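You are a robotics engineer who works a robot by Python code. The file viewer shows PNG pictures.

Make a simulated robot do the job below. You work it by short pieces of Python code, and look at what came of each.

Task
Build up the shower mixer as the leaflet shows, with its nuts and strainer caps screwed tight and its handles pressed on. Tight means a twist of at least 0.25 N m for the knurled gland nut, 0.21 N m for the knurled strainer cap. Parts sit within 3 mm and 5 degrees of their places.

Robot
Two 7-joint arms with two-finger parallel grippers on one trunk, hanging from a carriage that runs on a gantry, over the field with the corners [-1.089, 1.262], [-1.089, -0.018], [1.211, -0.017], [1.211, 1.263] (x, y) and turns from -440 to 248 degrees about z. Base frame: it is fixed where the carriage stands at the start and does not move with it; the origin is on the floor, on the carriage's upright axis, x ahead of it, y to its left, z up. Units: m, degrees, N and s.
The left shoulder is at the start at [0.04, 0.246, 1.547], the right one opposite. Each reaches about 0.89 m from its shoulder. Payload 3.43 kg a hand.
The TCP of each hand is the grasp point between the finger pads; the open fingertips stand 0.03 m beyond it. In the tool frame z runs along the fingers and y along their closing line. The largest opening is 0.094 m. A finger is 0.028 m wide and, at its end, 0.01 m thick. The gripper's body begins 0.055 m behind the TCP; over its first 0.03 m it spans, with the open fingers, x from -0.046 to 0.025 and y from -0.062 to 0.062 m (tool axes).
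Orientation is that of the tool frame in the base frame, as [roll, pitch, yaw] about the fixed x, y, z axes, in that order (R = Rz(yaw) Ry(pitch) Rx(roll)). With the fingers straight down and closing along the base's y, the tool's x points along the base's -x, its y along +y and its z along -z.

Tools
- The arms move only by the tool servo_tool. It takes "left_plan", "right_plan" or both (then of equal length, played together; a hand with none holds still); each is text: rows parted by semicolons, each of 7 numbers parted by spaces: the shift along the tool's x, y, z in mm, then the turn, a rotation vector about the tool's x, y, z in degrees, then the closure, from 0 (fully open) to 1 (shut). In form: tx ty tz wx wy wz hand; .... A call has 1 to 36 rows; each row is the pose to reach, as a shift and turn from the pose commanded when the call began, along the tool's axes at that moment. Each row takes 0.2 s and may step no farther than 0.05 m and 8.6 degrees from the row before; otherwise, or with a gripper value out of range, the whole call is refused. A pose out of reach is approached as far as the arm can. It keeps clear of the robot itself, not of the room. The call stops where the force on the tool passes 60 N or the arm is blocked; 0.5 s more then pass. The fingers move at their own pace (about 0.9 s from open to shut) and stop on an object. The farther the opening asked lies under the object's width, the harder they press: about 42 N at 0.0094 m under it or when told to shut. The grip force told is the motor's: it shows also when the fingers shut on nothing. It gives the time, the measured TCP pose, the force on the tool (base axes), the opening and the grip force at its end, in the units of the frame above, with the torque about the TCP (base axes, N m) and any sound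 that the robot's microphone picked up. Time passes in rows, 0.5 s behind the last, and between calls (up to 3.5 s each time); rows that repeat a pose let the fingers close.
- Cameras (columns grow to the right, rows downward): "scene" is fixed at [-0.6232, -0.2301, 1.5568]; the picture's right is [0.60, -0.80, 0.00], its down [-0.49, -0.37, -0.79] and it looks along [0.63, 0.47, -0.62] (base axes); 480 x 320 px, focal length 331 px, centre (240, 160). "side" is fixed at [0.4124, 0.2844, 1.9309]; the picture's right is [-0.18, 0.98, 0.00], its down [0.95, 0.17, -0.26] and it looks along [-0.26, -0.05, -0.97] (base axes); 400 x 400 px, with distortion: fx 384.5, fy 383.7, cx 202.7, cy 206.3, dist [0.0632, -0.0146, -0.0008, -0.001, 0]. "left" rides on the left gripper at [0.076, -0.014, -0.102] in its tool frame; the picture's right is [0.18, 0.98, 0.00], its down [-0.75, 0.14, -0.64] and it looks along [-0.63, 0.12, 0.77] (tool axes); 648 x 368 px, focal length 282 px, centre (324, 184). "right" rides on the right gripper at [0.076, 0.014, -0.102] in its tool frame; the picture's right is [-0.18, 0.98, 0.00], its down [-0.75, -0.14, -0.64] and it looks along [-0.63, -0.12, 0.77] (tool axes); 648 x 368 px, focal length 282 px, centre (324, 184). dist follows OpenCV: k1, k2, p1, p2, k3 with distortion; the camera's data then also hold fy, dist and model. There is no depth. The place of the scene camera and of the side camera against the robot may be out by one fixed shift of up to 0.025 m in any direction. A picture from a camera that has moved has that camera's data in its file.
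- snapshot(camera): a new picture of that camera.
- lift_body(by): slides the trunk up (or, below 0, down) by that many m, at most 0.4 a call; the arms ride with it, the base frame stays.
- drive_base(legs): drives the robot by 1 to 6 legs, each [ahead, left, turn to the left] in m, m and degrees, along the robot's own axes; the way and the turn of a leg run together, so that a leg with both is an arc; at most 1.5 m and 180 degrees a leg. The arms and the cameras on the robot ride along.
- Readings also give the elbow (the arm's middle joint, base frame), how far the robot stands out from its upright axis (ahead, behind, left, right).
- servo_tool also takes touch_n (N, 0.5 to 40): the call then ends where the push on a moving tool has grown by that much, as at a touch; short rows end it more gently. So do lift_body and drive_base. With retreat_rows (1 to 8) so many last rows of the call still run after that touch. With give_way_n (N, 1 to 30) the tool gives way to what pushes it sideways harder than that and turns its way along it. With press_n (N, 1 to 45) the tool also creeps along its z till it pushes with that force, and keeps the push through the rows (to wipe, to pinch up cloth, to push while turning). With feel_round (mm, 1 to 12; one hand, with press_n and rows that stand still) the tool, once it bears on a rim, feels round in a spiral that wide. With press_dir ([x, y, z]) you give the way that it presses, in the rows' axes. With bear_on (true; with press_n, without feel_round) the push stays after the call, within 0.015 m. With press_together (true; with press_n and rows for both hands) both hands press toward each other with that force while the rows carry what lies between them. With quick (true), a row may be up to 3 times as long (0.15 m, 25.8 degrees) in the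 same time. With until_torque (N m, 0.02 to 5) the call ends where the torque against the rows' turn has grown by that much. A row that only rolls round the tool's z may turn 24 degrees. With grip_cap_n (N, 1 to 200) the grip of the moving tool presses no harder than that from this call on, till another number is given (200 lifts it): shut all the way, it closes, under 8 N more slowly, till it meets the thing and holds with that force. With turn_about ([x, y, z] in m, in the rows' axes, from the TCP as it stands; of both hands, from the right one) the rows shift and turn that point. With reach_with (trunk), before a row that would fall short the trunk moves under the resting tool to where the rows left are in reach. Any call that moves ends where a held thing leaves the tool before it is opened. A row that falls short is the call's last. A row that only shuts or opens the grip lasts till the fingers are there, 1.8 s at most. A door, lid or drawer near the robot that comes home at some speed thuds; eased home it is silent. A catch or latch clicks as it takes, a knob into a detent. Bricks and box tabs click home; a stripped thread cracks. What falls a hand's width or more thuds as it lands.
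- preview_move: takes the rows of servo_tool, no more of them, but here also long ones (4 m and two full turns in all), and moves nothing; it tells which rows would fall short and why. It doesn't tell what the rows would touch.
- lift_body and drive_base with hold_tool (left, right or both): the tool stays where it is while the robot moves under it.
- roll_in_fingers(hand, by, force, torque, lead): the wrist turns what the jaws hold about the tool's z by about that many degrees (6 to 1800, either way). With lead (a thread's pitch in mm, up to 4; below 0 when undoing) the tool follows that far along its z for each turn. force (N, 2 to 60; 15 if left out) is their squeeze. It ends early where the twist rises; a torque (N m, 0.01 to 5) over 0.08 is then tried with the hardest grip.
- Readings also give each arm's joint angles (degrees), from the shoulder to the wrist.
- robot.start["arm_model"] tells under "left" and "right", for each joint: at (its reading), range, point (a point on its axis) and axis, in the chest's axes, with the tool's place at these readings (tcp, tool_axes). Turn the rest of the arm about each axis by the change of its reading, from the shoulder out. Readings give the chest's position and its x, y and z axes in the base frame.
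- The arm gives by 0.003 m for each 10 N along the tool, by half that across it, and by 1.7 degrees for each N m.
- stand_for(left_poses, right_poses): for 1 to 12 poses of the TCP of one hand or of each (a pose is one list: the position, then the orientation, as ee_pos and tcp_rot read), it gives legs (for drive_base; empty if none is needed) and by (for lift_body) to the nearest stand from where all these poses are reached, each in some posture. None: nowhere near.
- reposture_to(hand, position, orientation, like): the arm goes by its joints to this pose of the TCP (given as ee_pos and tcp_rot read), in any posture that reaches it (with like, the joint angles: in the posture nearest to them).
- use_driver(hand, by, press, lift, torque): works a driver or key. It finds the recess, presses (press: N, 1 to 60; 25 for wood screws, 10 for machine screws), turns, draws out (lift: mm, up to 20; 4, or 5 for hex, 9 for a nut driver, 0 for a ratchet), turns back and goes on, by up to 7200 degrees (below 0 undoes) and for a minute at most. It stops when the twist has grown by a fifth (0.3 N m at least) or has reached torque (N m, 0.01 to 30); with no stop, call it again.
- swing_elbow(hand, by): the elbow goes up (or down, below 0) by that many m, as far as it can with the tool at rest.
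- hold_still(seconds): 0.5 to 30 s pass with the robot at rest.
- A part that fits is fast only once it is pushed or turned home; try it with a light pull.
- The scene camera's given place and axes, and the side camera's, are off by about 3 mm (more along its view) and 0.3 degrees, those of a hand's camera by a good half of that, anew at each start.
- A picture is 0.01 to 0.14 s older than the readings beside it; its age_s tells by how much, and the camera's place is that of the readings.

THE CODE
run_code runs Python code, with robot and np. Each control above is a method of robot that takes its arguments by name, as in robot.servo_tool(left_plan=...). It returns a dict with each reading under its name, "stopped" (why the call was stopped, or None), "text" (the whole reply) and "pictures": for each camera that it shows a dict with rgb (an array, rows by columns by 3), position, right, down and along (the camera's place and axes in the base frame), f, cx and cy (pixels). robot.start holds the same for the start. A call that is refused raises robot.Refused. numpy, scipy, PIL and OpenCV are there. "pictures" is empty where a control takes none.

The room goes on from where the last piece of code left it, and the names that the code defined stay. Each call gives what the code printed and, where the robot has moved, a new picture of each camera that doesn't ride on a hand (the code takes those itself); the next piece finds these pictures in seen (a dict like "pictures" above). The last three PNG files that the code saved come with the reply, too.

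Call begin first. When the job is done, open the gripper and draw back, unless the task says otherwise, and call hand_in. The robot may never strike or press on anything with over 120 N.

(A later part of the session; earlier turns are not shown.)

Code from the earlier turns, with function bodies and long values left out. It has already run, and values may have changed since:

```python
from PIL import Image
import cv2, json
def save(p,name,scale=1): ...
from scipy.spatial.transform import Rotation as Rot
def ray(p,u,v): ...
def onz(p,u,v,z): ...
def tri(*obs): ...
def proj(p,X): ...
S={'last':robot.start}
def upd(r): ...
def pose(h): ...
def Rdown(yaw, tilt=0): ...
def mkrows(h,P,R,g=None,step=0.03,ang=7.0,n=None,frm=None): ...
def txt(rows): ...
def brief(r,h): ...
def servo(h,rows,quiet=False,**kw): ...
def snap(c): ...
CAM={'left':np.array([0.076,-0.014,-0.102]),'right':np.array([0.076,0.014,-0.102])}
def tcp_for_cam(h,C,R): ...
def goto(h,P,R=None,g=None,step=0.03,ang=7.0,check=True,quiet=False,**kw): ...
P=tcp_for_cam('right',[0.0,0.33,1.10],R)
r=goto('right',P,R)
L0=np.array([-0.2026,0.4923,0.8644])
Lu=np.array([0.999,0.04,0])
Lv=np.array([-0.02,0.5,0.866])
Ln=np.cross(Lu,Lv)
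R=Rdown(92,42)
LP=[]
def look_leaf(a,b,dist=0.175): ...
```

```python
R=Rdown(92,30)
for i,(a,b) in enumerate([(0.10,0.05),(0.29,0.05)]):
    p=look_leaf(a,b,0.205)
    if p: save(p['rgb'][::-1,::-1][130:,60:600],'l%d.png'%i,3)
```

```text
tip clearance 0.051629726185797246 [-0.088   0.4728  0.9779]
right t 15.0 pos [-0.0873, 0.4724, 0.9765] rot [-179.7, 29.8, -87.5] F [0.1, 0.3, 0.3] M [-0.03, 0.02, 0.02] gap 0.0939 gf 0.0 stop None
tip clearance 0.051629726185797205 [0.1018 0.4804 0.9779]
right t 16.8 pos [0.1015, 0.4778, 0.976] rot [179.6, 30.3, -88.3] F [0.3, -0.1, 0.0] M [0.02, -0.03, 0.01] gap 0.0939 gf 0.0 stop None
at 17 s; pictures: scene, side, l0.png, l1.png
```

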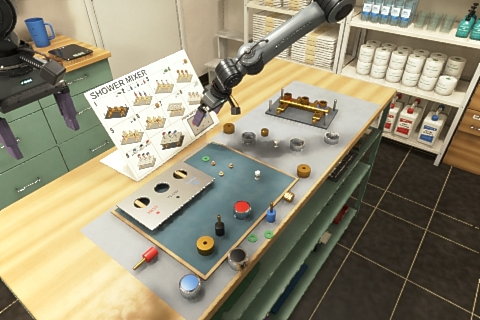

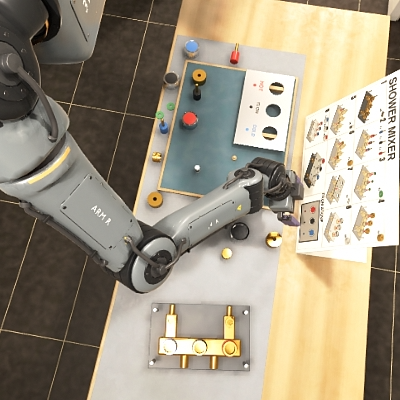

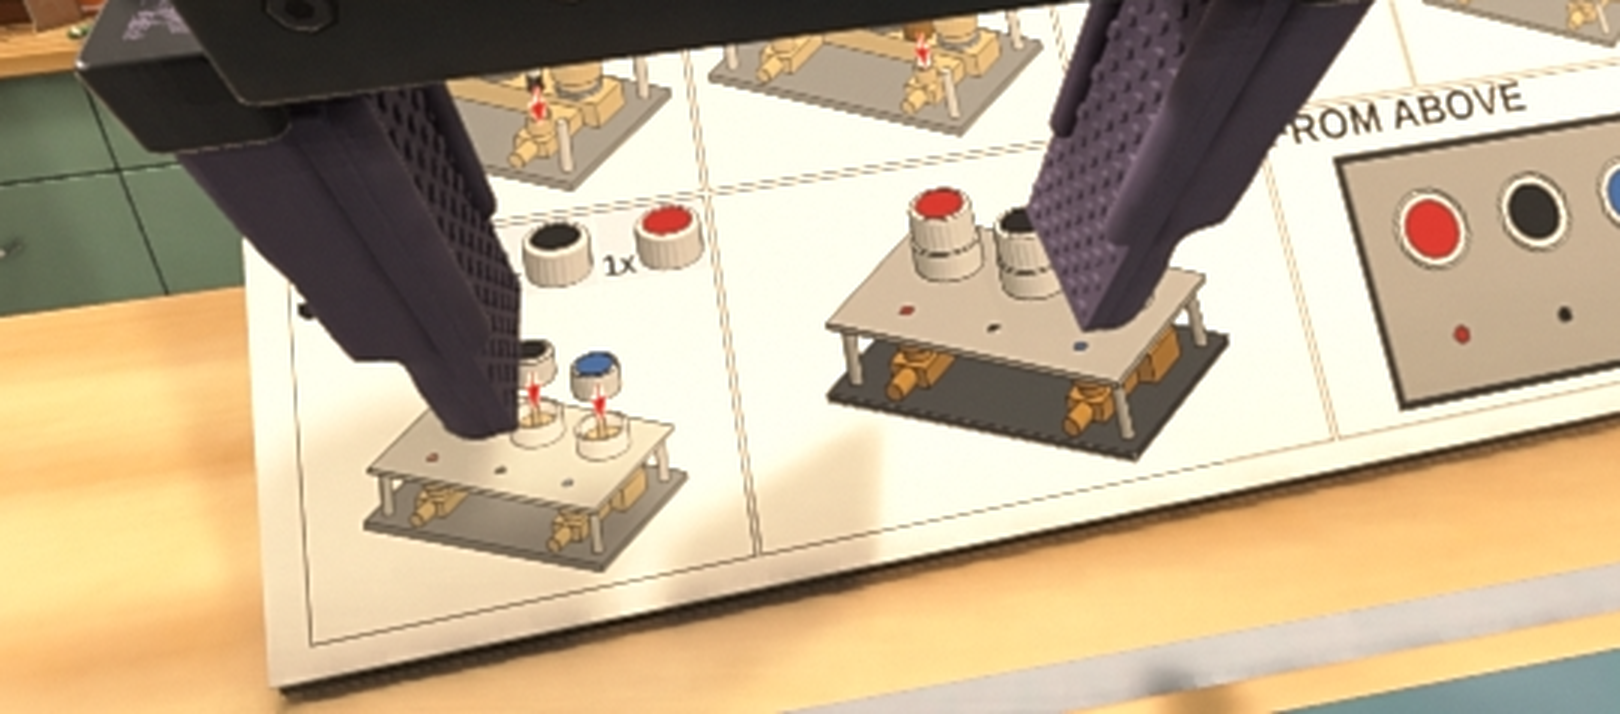

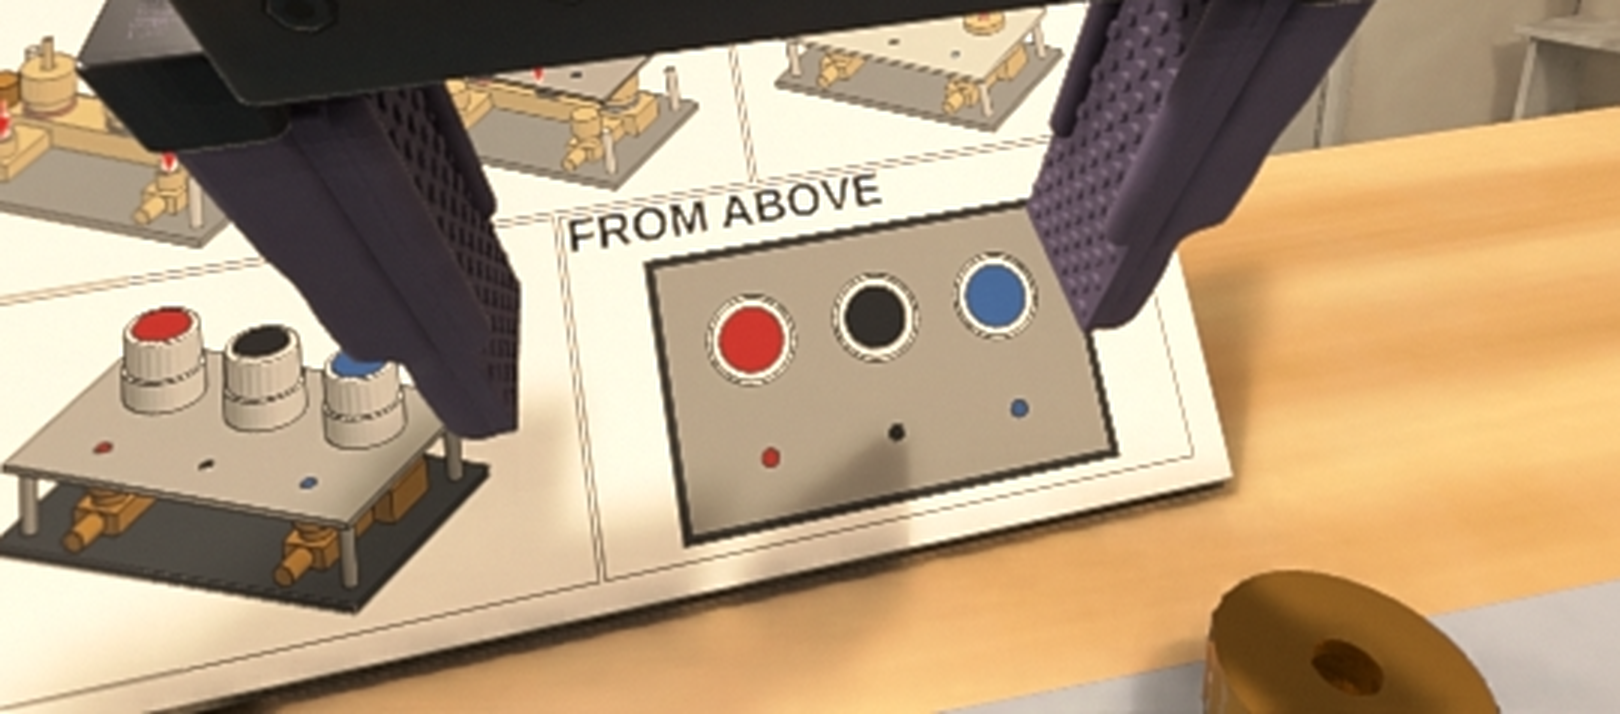

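```python
PIC={}
def shot(h,name,scale=2.5,show=True,flip=False):
    p=snap(h); p['tcp']=pose(h); p['hand']=h; PIC[name]=p
    if show: save(p['rgb'][:230],name+'.png',scale)
    return p
r=goto('right',[0.10,0.40,1.06],Rdown(90,0))
r=goto('right',[0.02,0.35,1.0],Rdown(90,0))
shot('right','a1')
r=goto('right',[0.22,0.35,1.0],Rdown(90,0))
shot('right','a2')
r=goto('right',[0.22,0.20,1.0],Rdown(90,0))
shot('right','a3');
print(S['last']['right_joint angles'])
```

```text
right t 18.3 pos [0.1016, 0.4013, 1.0607] rot [-180.0, -0.1, -90.0] F [0.3, 0.0, -0.4] M [0.01, -0.01, 0.01] gap 0.0939 gf 0.1 stop None
right t 19.6 pos [0.0197, 0.3489, 1.0002] rot [-179.9, -0.1, -90.1] F [0.0, -0.1, 0.5] M [-0.02, -0.02, -0.02] gap 0.0939 gf 0.1 stop None
right t 21.5 pos [0.2196, 0.3506, 1.0003] rot [-180.0, -0.1, -90.0] F [-0.4, -0.2, 0.1] M [0.0, -0.01, 0.03] gap 0.0939 gf 0.1 stop None
right t 23.2 pos [0.2205, 0.1994, 0.9998] rot [-179.9, -0.1, -90.1] F [-0.1, -0.2, -0.1] M [-0.01, -0.02, -0.01] gap 0.0939 gf 0.0 stop None
[-20.2, 36.3, -29.2, 106.6, -43.7, -62.8, 84.5]
at 23 s; pictures: scene, side, a1.png, a2.png, a3.png
```

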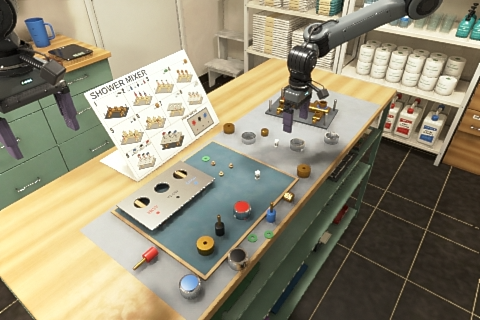

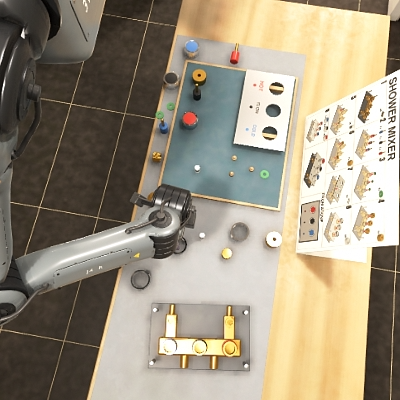

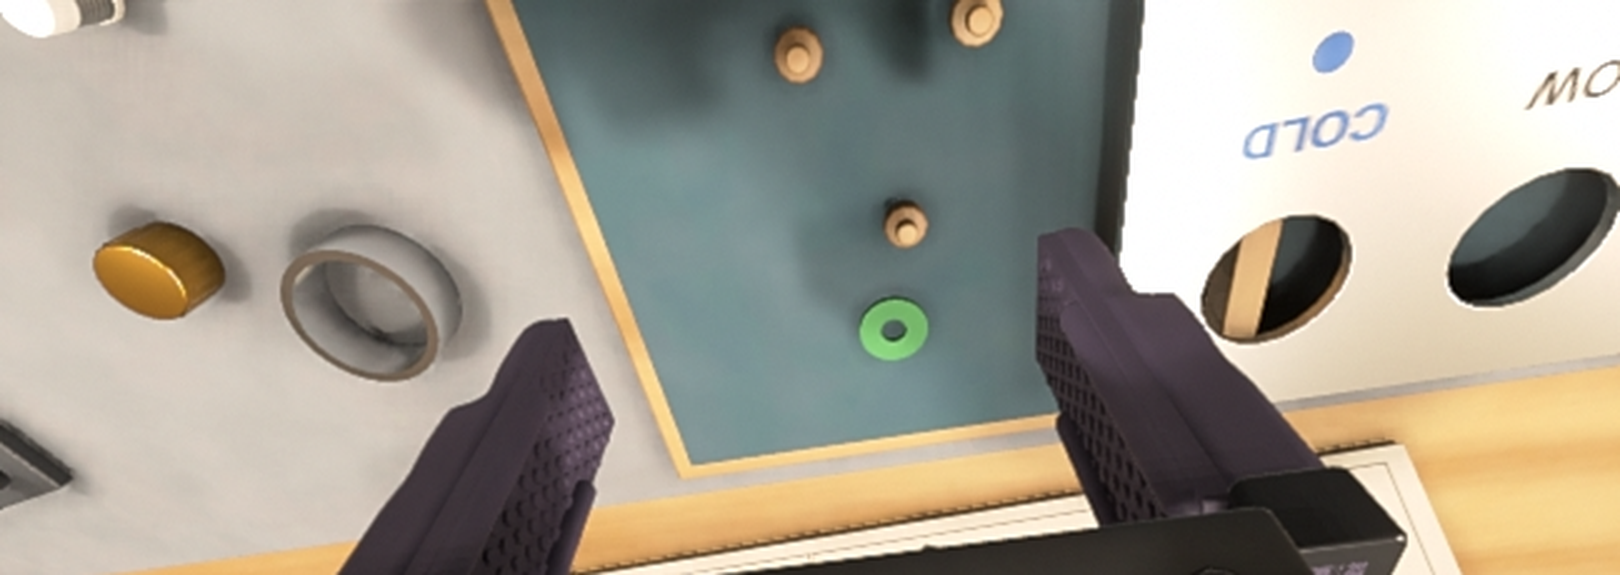

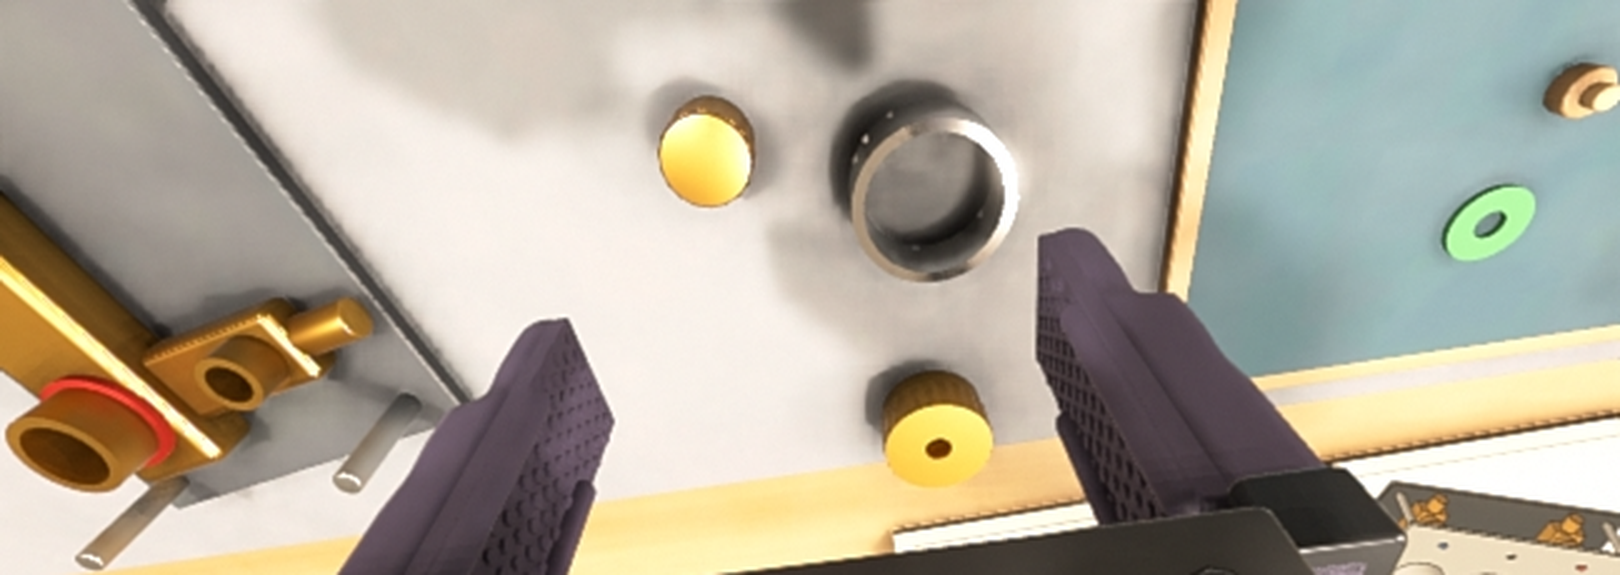

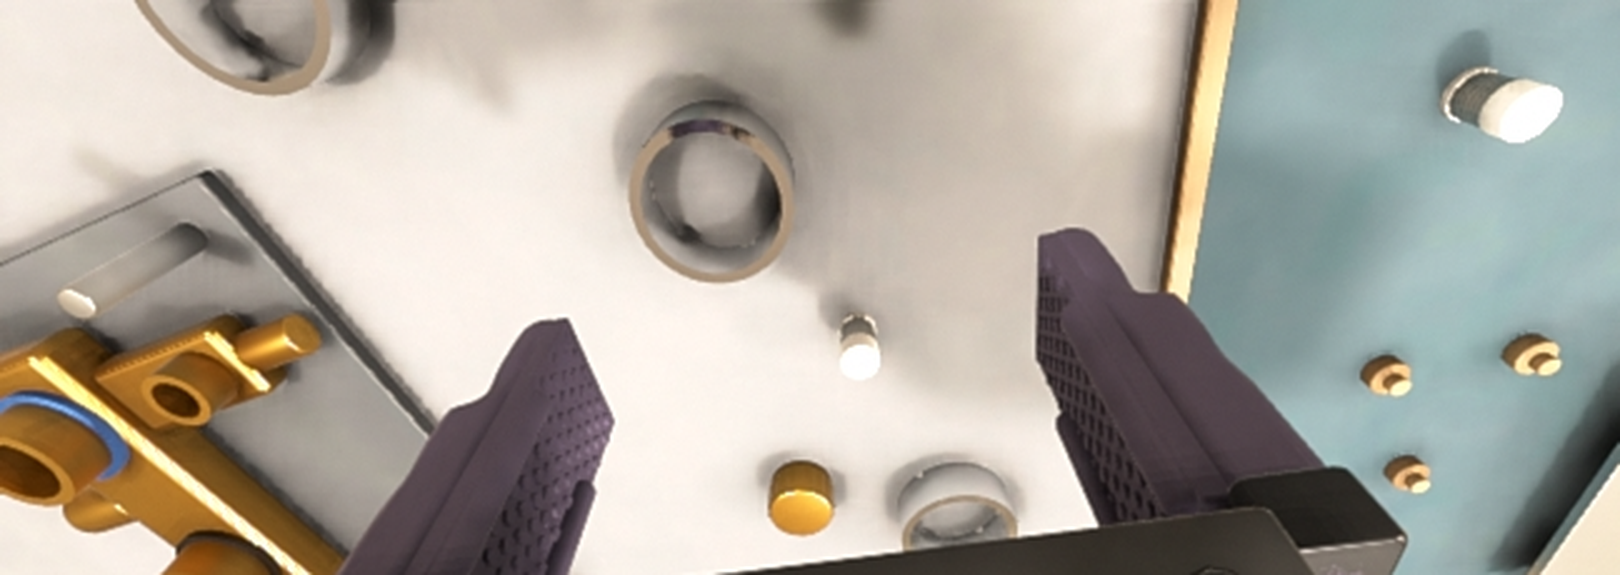

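```python
r=goto('right',[0.10,0.07,1.0],Rdown(90,0))
if r: shot('right','a4')
r=goto('right',[-0.06,0.07,1.0],Rdown(90,0))
if r: shot('right','a5')
print(S['last']['right_joint angles'])
r=goto('right',[-0.2,0.10,1.0],Rdown(90,0))
if r: shot('right','a6');
print(S['last']['right_joint angles'])
```

```text
right t 24.8 pos [0.0986, 0.072, 0.9985] rot [-180.0, 0.2, -90.2] F [-0.1, -0.5, -1.0] M [-0.02, 0.0, 0.0] gap 0.0939 gf 0.1 stop None
right t 26.4 pos [-0.0583, 0.0689, 1.0002] rot [-179.9, 0.2, -89.6] F [-0.4, 0.1, 0.1] M [0.02, 0.02, 0.04] gap 0.0939 gf 0.1 stop None
[-2.6, 12.6, -84.8, 92.9, 9.6, -80.1, 77.0]
PREVIEW: right hand would fall short: row 5 (row 5: the arm would meet the robot's body; short by 0.022 m and 0.0 degrees; no clear posture reaches the last pose from here; it does with the tool turned by [0.0, 15.0, 0.0] degrees about the base axes; with reach_with the robot looks for a place from which the rows are in reach)
[-2.6, 12.6, -84.8, 92.9, 9.6, -80.1, 77.0]
at 26 s; pictures: scene, side, a4.png, a5.png
```

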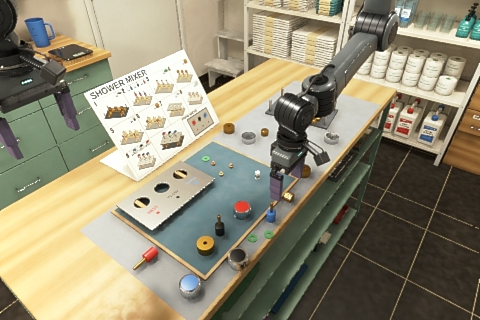

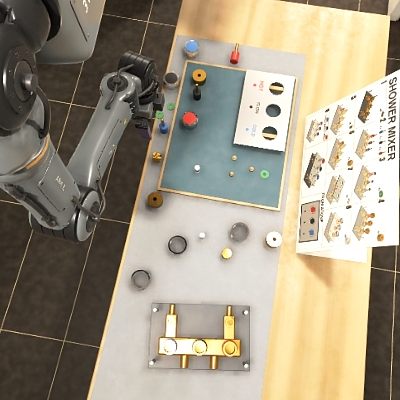

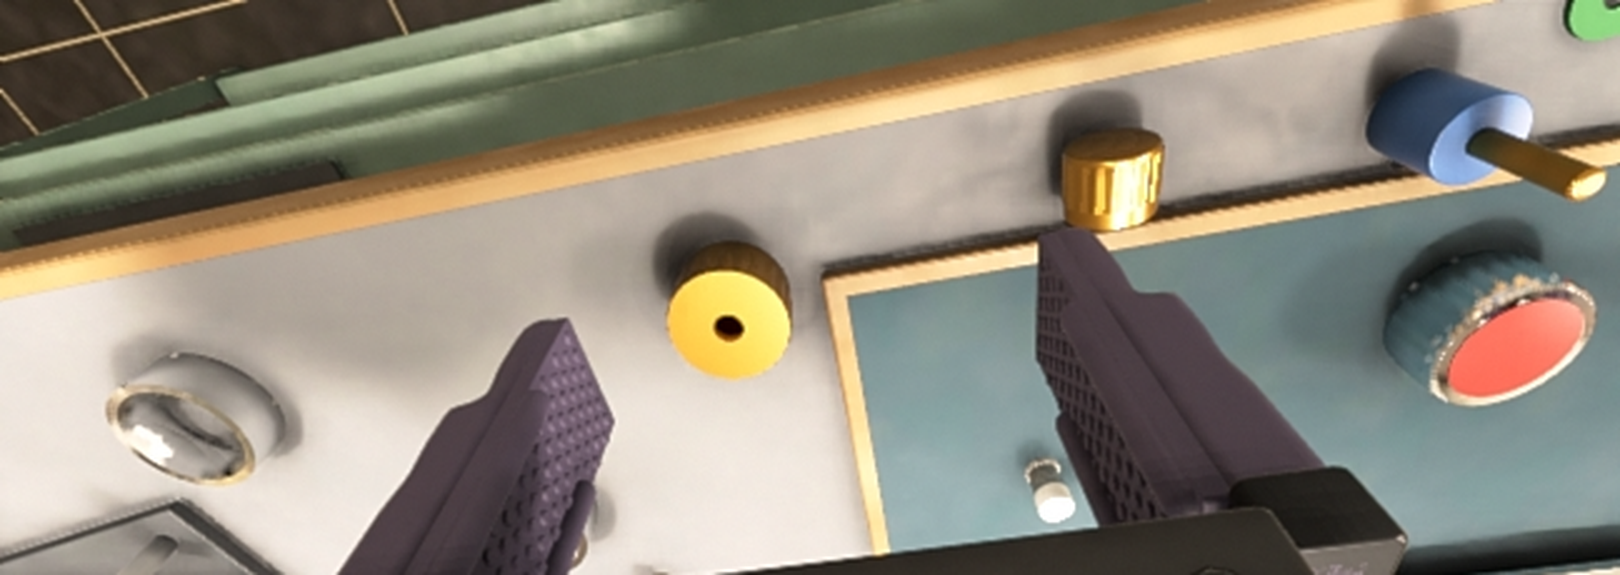

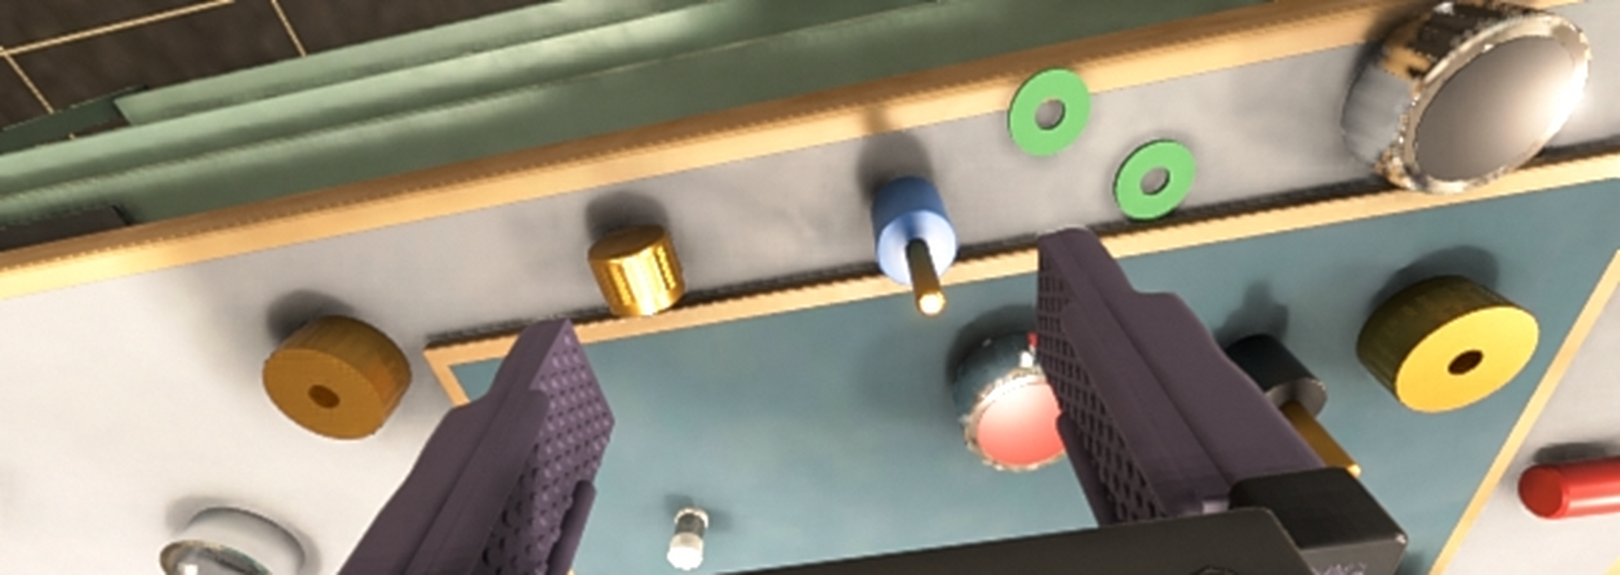

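```python
r=goto('right',[0.15,0.25,1.05],Rdown(90,0))
r=goto('left',[-0.33,0.25,1.02],Rdown(90,0))
if r:
    shot('left','b1'); print(r['left_joint angles'])
    r=goto('left',[-0.28,0.10,1.0],Rdown(90,0))
    if r: shot('left','b2'); print(r['left_joint angles'])
```

```text
right t 28.8 pos [0.15, 0.2484, 1.0508] rot [179.8, 0.0, -90.0] F [0.0, -0.4, 0.1] M [0.03, 0.01, 0.0] gap 0.0939 gf 0.1 stop None
left t 31.3 pos [-0.328, 0.2512, 1.0209] rot [-179.8, 0.1, -90.0] F [-0.5, -0.3, 0.0] M [0.0, 0.01, -0.01] gap 0.0937 gf 0.0 stop None
[14.7, 59.0, -63.3, 102.4, -49.8, -38.2, 107.6]
left t 32.9 pos [-0.2802, 0.1002, 1.0] rot [179.8, -0.2, -89.9] F [-0.3, -0.6, 0.1] M [0.01, -0.02, 0.0] gap 0.0937 gf 0.0 stop None
[-0.2, 61.8, -74.5, 112.8, -21.6, -50.1, 97.5]
at 33 s; pictures: scene, side, b1.png, b2.png
```

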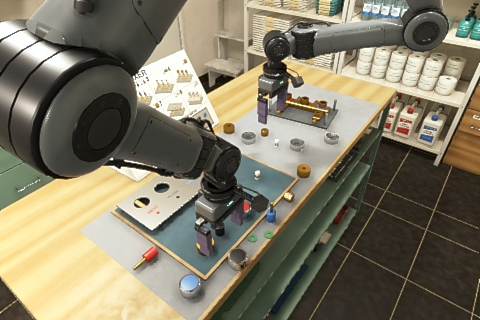

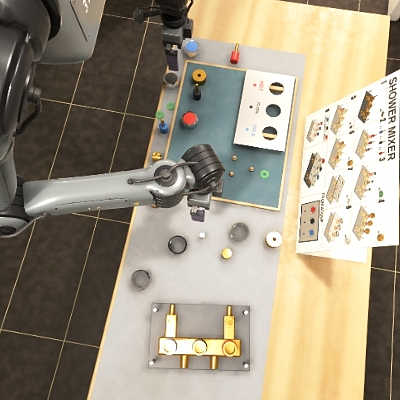

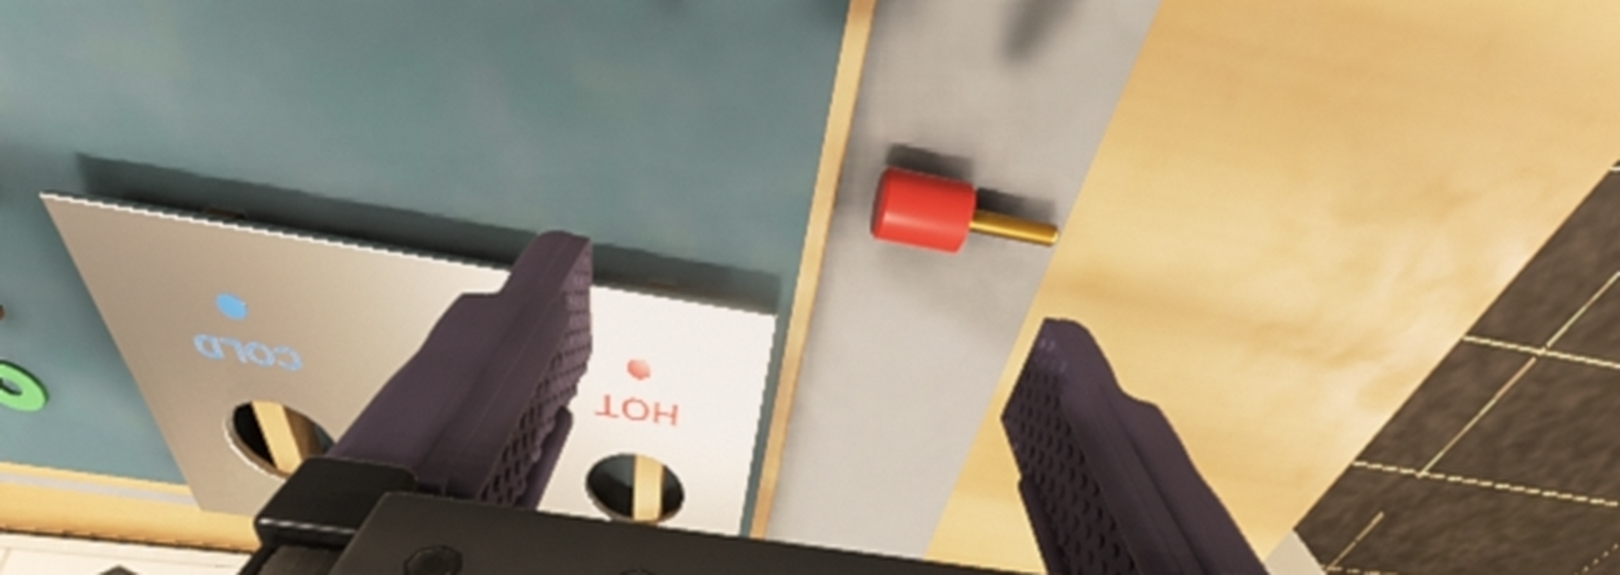

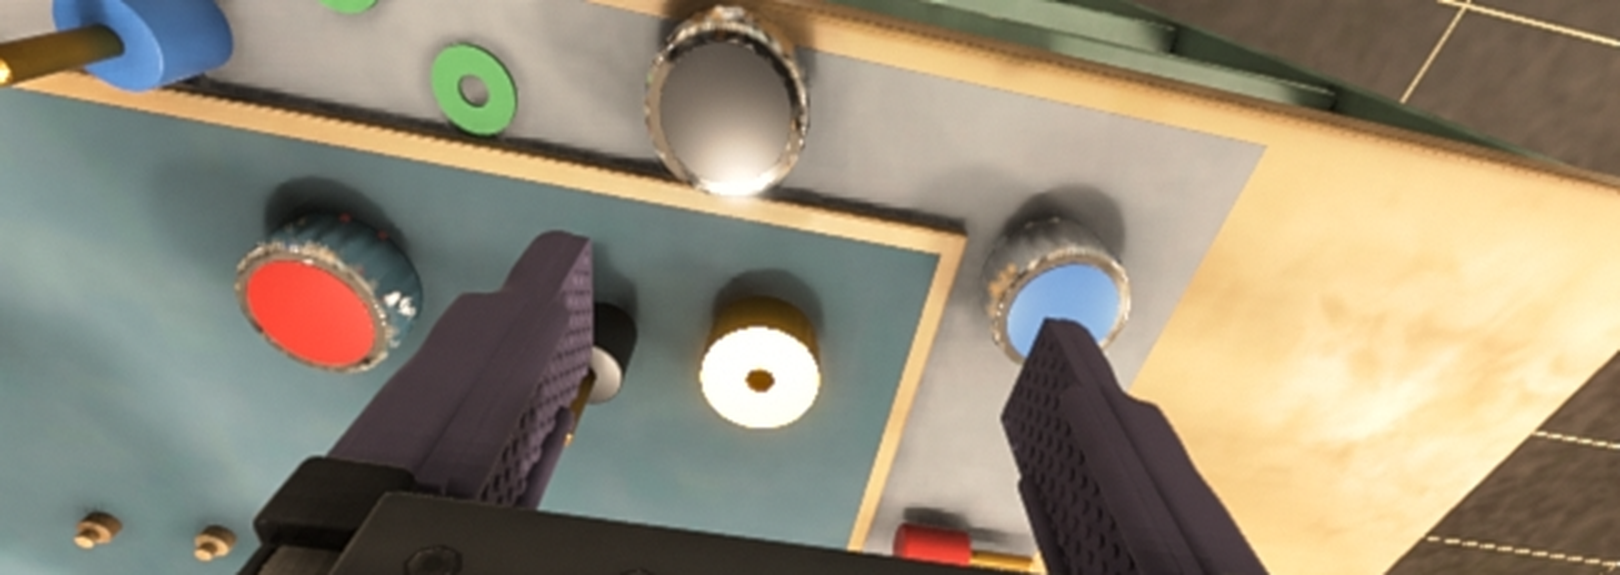

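```python
def T(name,*o,s=2.5):
    X,e=tri(*[(PIC[n],u/s,v/s) for n,u,v in o]); print(name,X,e); return X
O={}
O['w1']=T('washer tray',('a1',894,328),('a2',1490,222))
O['w2']=T('washer2',('a5',1154,179),('b2',474,89))
O['nut1']=T('nut near',('a4',729,327),('a5',324,396))
O['nut2']=T('nut tray',('a5',1465,362),('b2',760,380))
O['blue']=T('blue stem top',('a4',1585,183),('a5',930,302),('b2',2,72))
O['hred']=T('red handle',('a4',1516,345),('b2',309,313))
O['hblk']=T('black handle',('a5',1491,111),('b2',727,117))
O['cap1']=T('cap1 top',('a1',142,276),('a2',705,159),('a3',801,511))
O['sl1']=T('sleeve1',('a1',361,315),('a2',935,197))
O['st1']=T('strainer1',('a1',33,18),('a3',859,361))
O['st2']=T('strainer2',('a3',1528,113),('a4',1055,505),('a5',685,555))
O['peg']=T('peg',('a1',797,57),('a2',1602,94),('a3',1399,384))
AM=robot.start['arm_model']
def fk(h,q):
    m=AM[h];Rm=np.eye(3);t=np.zeros(3);ax=[];pt=[]
    for i in range(7):
        a=np.array(m['axis'][i]);a/=np.linalg.norm(a);p=np.array(m['point'][i])
        ax.append(Rm@a);pt.append(Rm@p+t)
        Ri=Rot.from_rotvec(a*np.radians(q[i]-m['at'][i])).as_matrix()
        t=t+Rm@(p-Ri@p);Rm=Rm@Ri
    return Rm@np.array(m['tcp'])+t,Rm@np.array(m['tool_axes']).T,np.array(pt),np.array(ax)
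r=S['last']
for h in('left','right'):
    P,Rm,pt,ax=fk(h,r[h+'_joint angles']);C=np.array(r['chest axes']).T
    print(C@P+r['chest position'],r[h+'_ee_pos'],Rot.from_matrix(C@Rm).as_euler('xyz',degrees=True))
print(r['text'])
```

```text
washer tray [-0.0003  0.4032  0.8738] [0.1, 0.1]
washer2 [-0.1732  0.0913  0.8607] [0.2, 0.2]
nut near [0.1342 0.1105 0.8844] [0.4, 0.4]
nut tray [-0.2742  0.1604  0.8939] [0.4, 0.4]
blue stem top [-0.0917  0.0895  0.9243] [1.4, 1.8, 1.1]
red handle [-0.1264  0.16    0.8962] [0.4, 0.4]
black handle [-0.2529  0.0775  0.8879] [0.5, 0.5]
cap1 top [0.2487 0.3342 0.8799] [1.2, 0.4, 0.9]
sleeve1 [0.1808 0.3584 0.8829] [0.5, 0.5]
strainer1 [0.2138 0.2624 0.8837] [0.9, 0.9]
strainer2 [0.0218 0.211  0.8927] [0.3, 0.4, 0.4]
peg [0.0146 0.3251 0.8905] [16.8, 32.9, 17.4]
[-0.2792  0.1003  1.0006] [-0.2802, 0.1002, 1.0] [179.7773  -0.2616 -89.9325]
[0.1505 0.2501 1.0505] [0.1492, 0.2504, 1.0499] [179.8725   0.1039 -90.0299]
time: 32.9
left_ee_pos: [-0.2802, 0.1002, 1.0]
left_tcp_rot: [179.8, -0.2, -89.9]
left_wrist_force: [-0.3, -0.6, 0.1]
left_moment: [0.01, -0.02, 0.0]
left_finger_gap: 0.0937
left_gripper_force: 0.0
left_joint angles: [-0.2, 61.8, -74.5, 112.8, -21.6, -50.1, 97.5]
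left_elbow: [-0.5329, 0.0288, 1.4345]
right_ee_pos: [0.1492, 0.2504, 1.0499]
right_tcp_rot: [179.9, 0.1, -90.0]
right_wrist_force: [0.0, 0.5, -0.2]
right_moment: [0.01, -0.02, 0.01]
right_finger_gap: 0.0939
right_gripper_force: 0.0
right_joint angles: [-25.9, 10.8, -17.3, 112.2, -17.8, -83.9, 39.9]
right_elbow: [0.3028, -0.0685, 1.3076]
left joints allow a turn about the tool's z of: [300.0, -180.0]
trunk travel left (down, up): [-0.775, 0.006]
robot x, y, heading: [-0.0002, 0.0015, 91.9]
stands out: [0.299, 0.151, 0.606, 0.366]
chest position: [0.0011, 0.0004, 1.6215]
chest axes: [[-0.0338, 0.9994, 0.0002], [-0.9994, -0.0338, 0.0], [0.0, -0.0002, 1.0]]
at 33 s; pictures: none, as the robot has not moved
```

```python
r=goto('left',[-0.33,0.22,1.08],Rdown(90,0))
r=goto('right',[0.47,0.30,1.02],Rdown(90,0))
if r: shot('right','c1'); print(r['right_joint angles'])
r=goto('right',[0.485,0.31,1.01],Rdown(45,0))
if r: shot('right','c2'); print(r['right_joint angles'])
r=goto('right',[0.485,0.31,1.01],Rdown(0,0))
if r: shot('right','c3'); print(r['right_joint angles'])
```

```text
left t 34.6 pos [-0.331, 0.2191, 1.0798] rot [-179.8, 0.1, -90.0] F [-0.2, 0.2, 0.7] M [0.02, 0.01, 0.02] gap 0.0937 gf 0.1 stop None
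right t 37.3 pos [0.4701, 0.2991, 1.0208] rot [179.9, -0.3, -90.0] F [-0.1, 1.2, -0.7] M [-0.03, -0.03, -0.04] gap 0.0939 gf 0.0 stop None
[-7.5, 1.9, 46.0, 87.7, -48.3, -81.1, 4.2]
right t 39.0 pos [0.4867, 0.3095, 1.0085] rot [179.8, -0.2, -135.1] F [-0.1, 0.5, -0.3] M [0.04, -0.02, -0.01] gap 0.0939 gf 0.0 stop None
[-5.1, -0.2, 46.0, 85.5, -25.0, -81.2, 25.8]
right t 40.8 pos [0.4841, 0.3099, 1.0113] rot [179.9, 0.1, 179.8] F [-0.2, 0.2, -0.2] M [0.02, 0.0, 0.01] gap 0.0939 gf 0.1 stop None
[-4.0, -3.4, 44.2, 87.3, -1.6, -82.1, 49.4]
at 41 s; pictures: scene, side, c1.png, c2.png, c3.png
```

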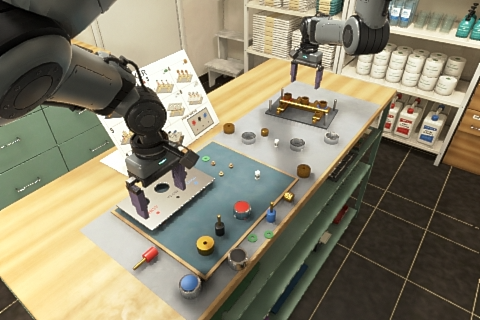

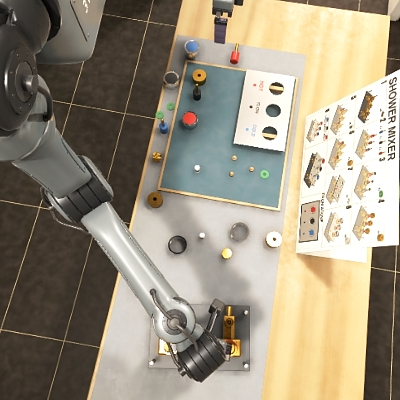

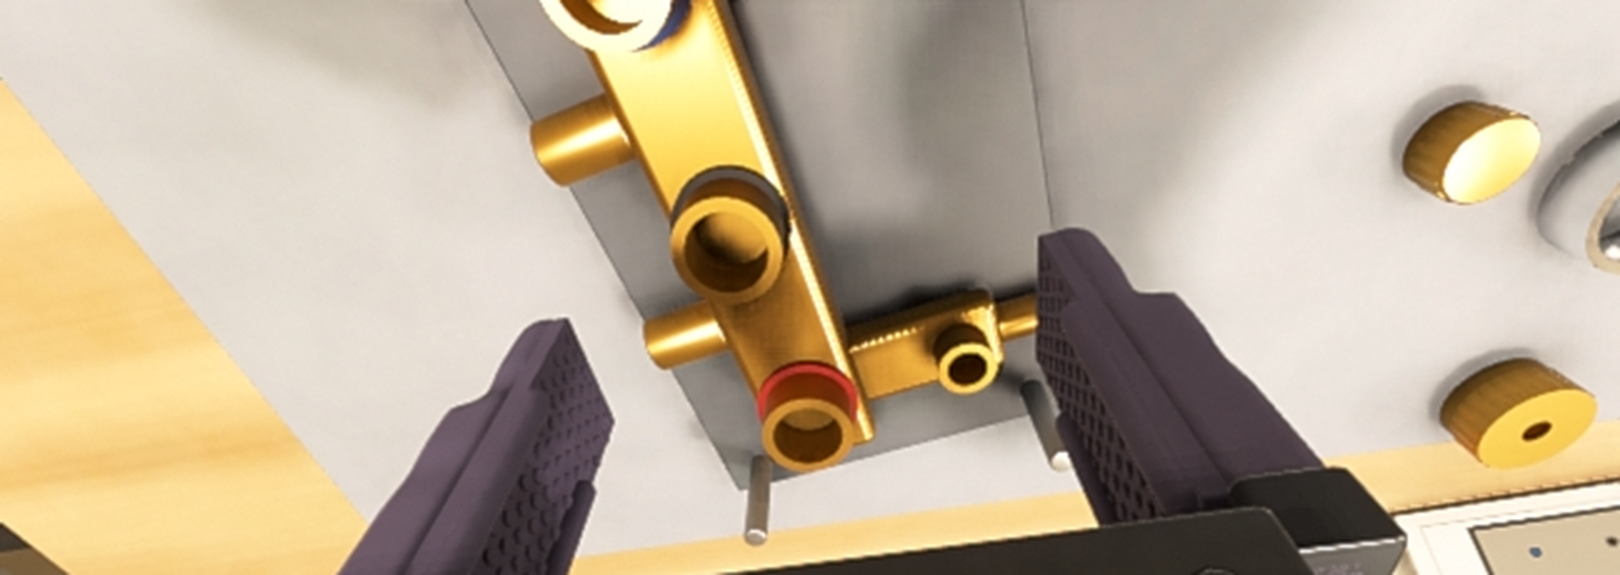

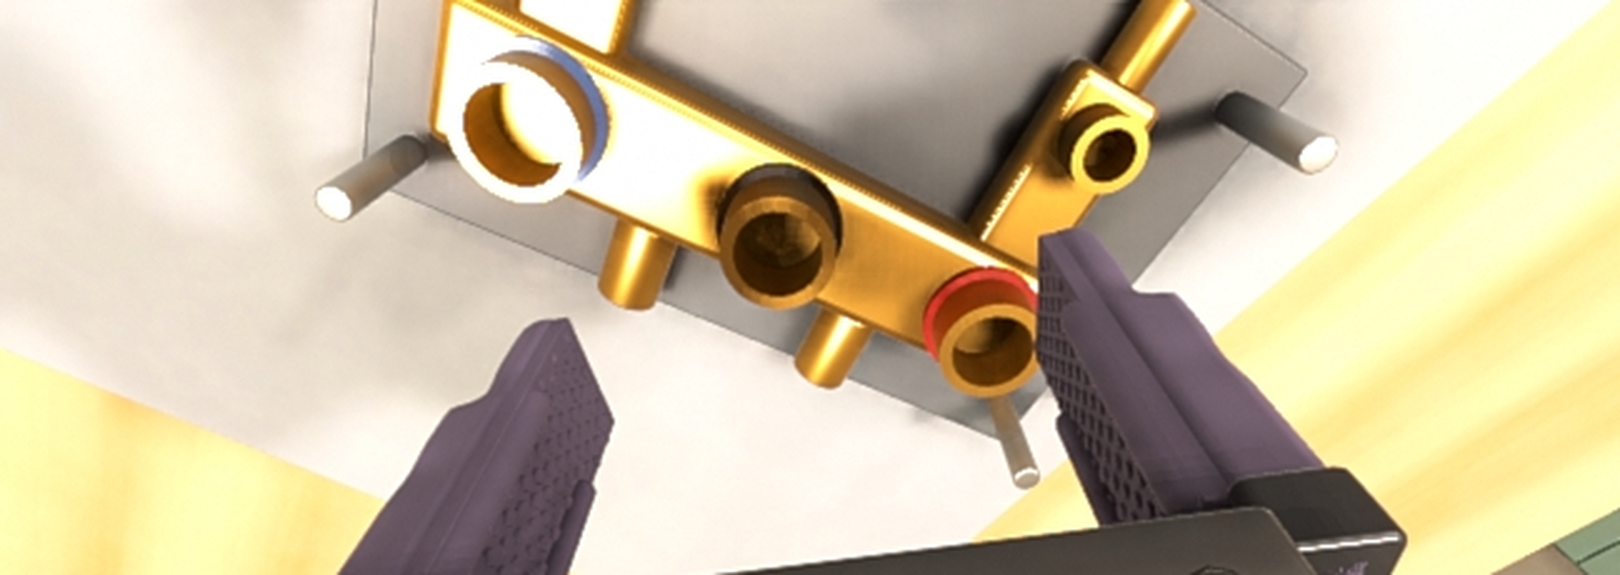

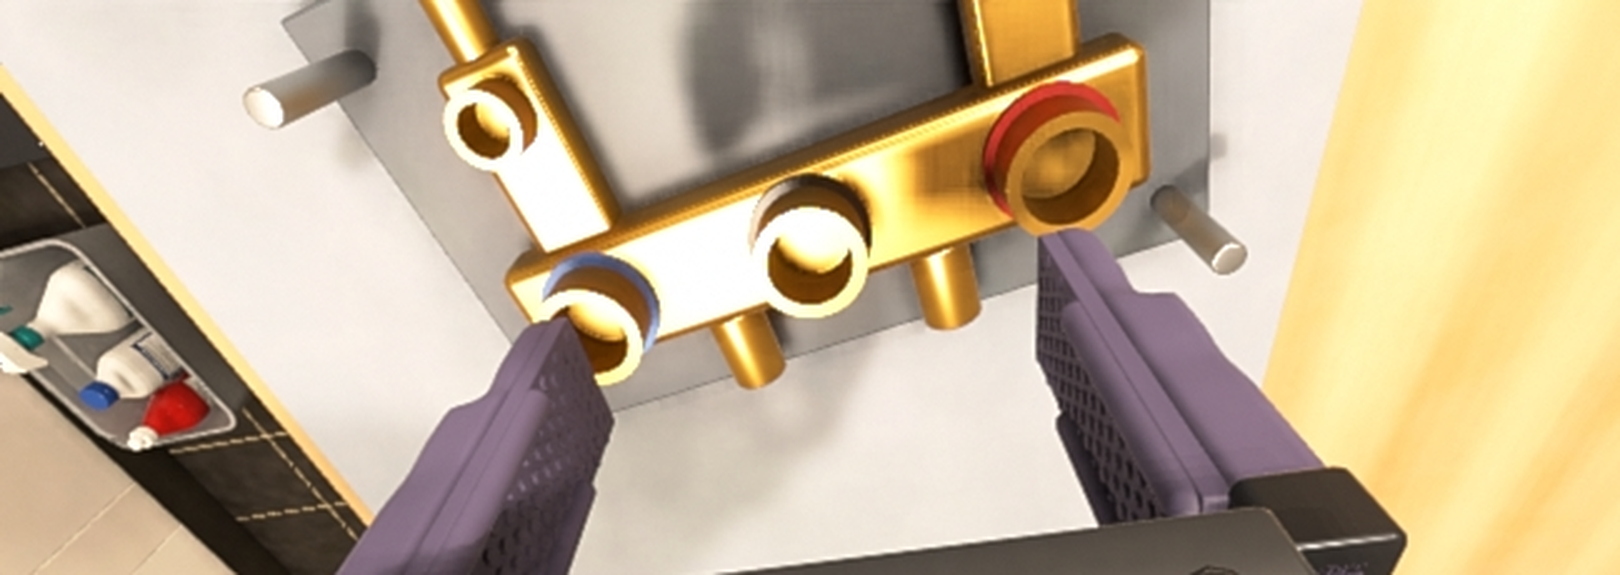

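```python
def hold(t=0.5,h=None):
    r=upd(robot.hold_still(seconds=t))
    if h: brief(r,h)
    return r
def shot(h,name,scale=2.5,show=True,settle=0.6):
    if settle: hold(settle)
    p=snap(h); p['tcp']=pose(h); p['hand']=h; PIC[name]=p
    if show: save(p['rgb'][:230],name+'.png',scale)
    return p
views=[([0.465,0.30,0.99],0),([0.47,0.33,0.99],-45),([0.46,0.33,0.99],-85),([0.48,0.27,0.98],-20),([0.47,0.36,0.98],20),([0.46,0.27,1.0],60),([0.46,0.27,1.0],100),([0.47,0.29,1.0],140),([0.47,0.31,1.0],175)]
for i,(P,y) in enumerate(views):
    r=goto('right',P,Rdown(y,0),quiet=True)
    if r: shot('right','d%d'%i,show=False); print(i,S['last']['right_ee_pos'],S['last']['right_tcp_rot'],r['right_joint angles'])
def sheet(names,fn,cols=2,scale=1.25,rows=230):
    ims=[cv2.resize(PIC[n]['rgb'][:rows] if isinstance(n,str) else n,None,fx=scale,fy=scale,interpolation=cv2.INTER_CUBIC) for n in names]
    while len(ims)%cols: ims.append(np.zeros_like(ims[0]))
    Image.fromarray(np.vstack([np.hstack(ims[i:i+cols]) for i in range(0,len(ims),cols)])).save(fn)
sheet([n for n in PIC if n[0]=='d'],'sheet.png')
```

```text
0 [0.466, 0.2978, 0.989] [-180.0, 0.1, 179.9] [-5.8, -5.0, 42.9, 86.1, -0.8, -78.4, 49.8]
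1 [0.467, 0.332, 0.9902] [-179.7, 0.3, 135.5] [0.7, -4.3, 40.5, 80.8, 19.6, -78.1, 76.9]
2 [0.461, 0.3301, 0.989] [179.9, -0.4, 95.0] [5.8, -8.2, 44.2, 79.6, 39.1, -74.4, 94.9]
3 [0.4794, 0.2691, 0.9814] [179.8, 0.2, 159.8] [-5.1, -7.6, 48.6, 86.0, 5.3, -76.7, 57.9]
4 [0.4697, 0.3605, 0.9794] [-179.8, 0.0, -160.3] [0.0, 3.4, 36.6, 74.5, -10.7, -76.4, 45.8]
5 [0.4606, 0.2698, 0.9979] [179.9, -0.2, -119.6] [-11.9, -1.7, 45.0, 89.5, -36.3, -77.7, 22.5]
6 [0.461, 0.2691, 1.003] [179.9, 0.2, -80.0] [-13.9, 5.0, 41.5, 87.5, -53.4, -73.7, 4.1]
7 [0.4692, 0.2904, 0.9988] [-179.9, -0.1, -40.4] [-13.8, 17.6, 30.1, 81.4, -61.9, -65.1, -15.5]
8 [0.4715, 0.3099, 1.0002] [179.8, 0.0, -4.9] [-12.1, 28.0, 17.6, 77.9, -64.6, -56.4, -36.6]
at 61 s; pictures: scene, side, sheet.png
```

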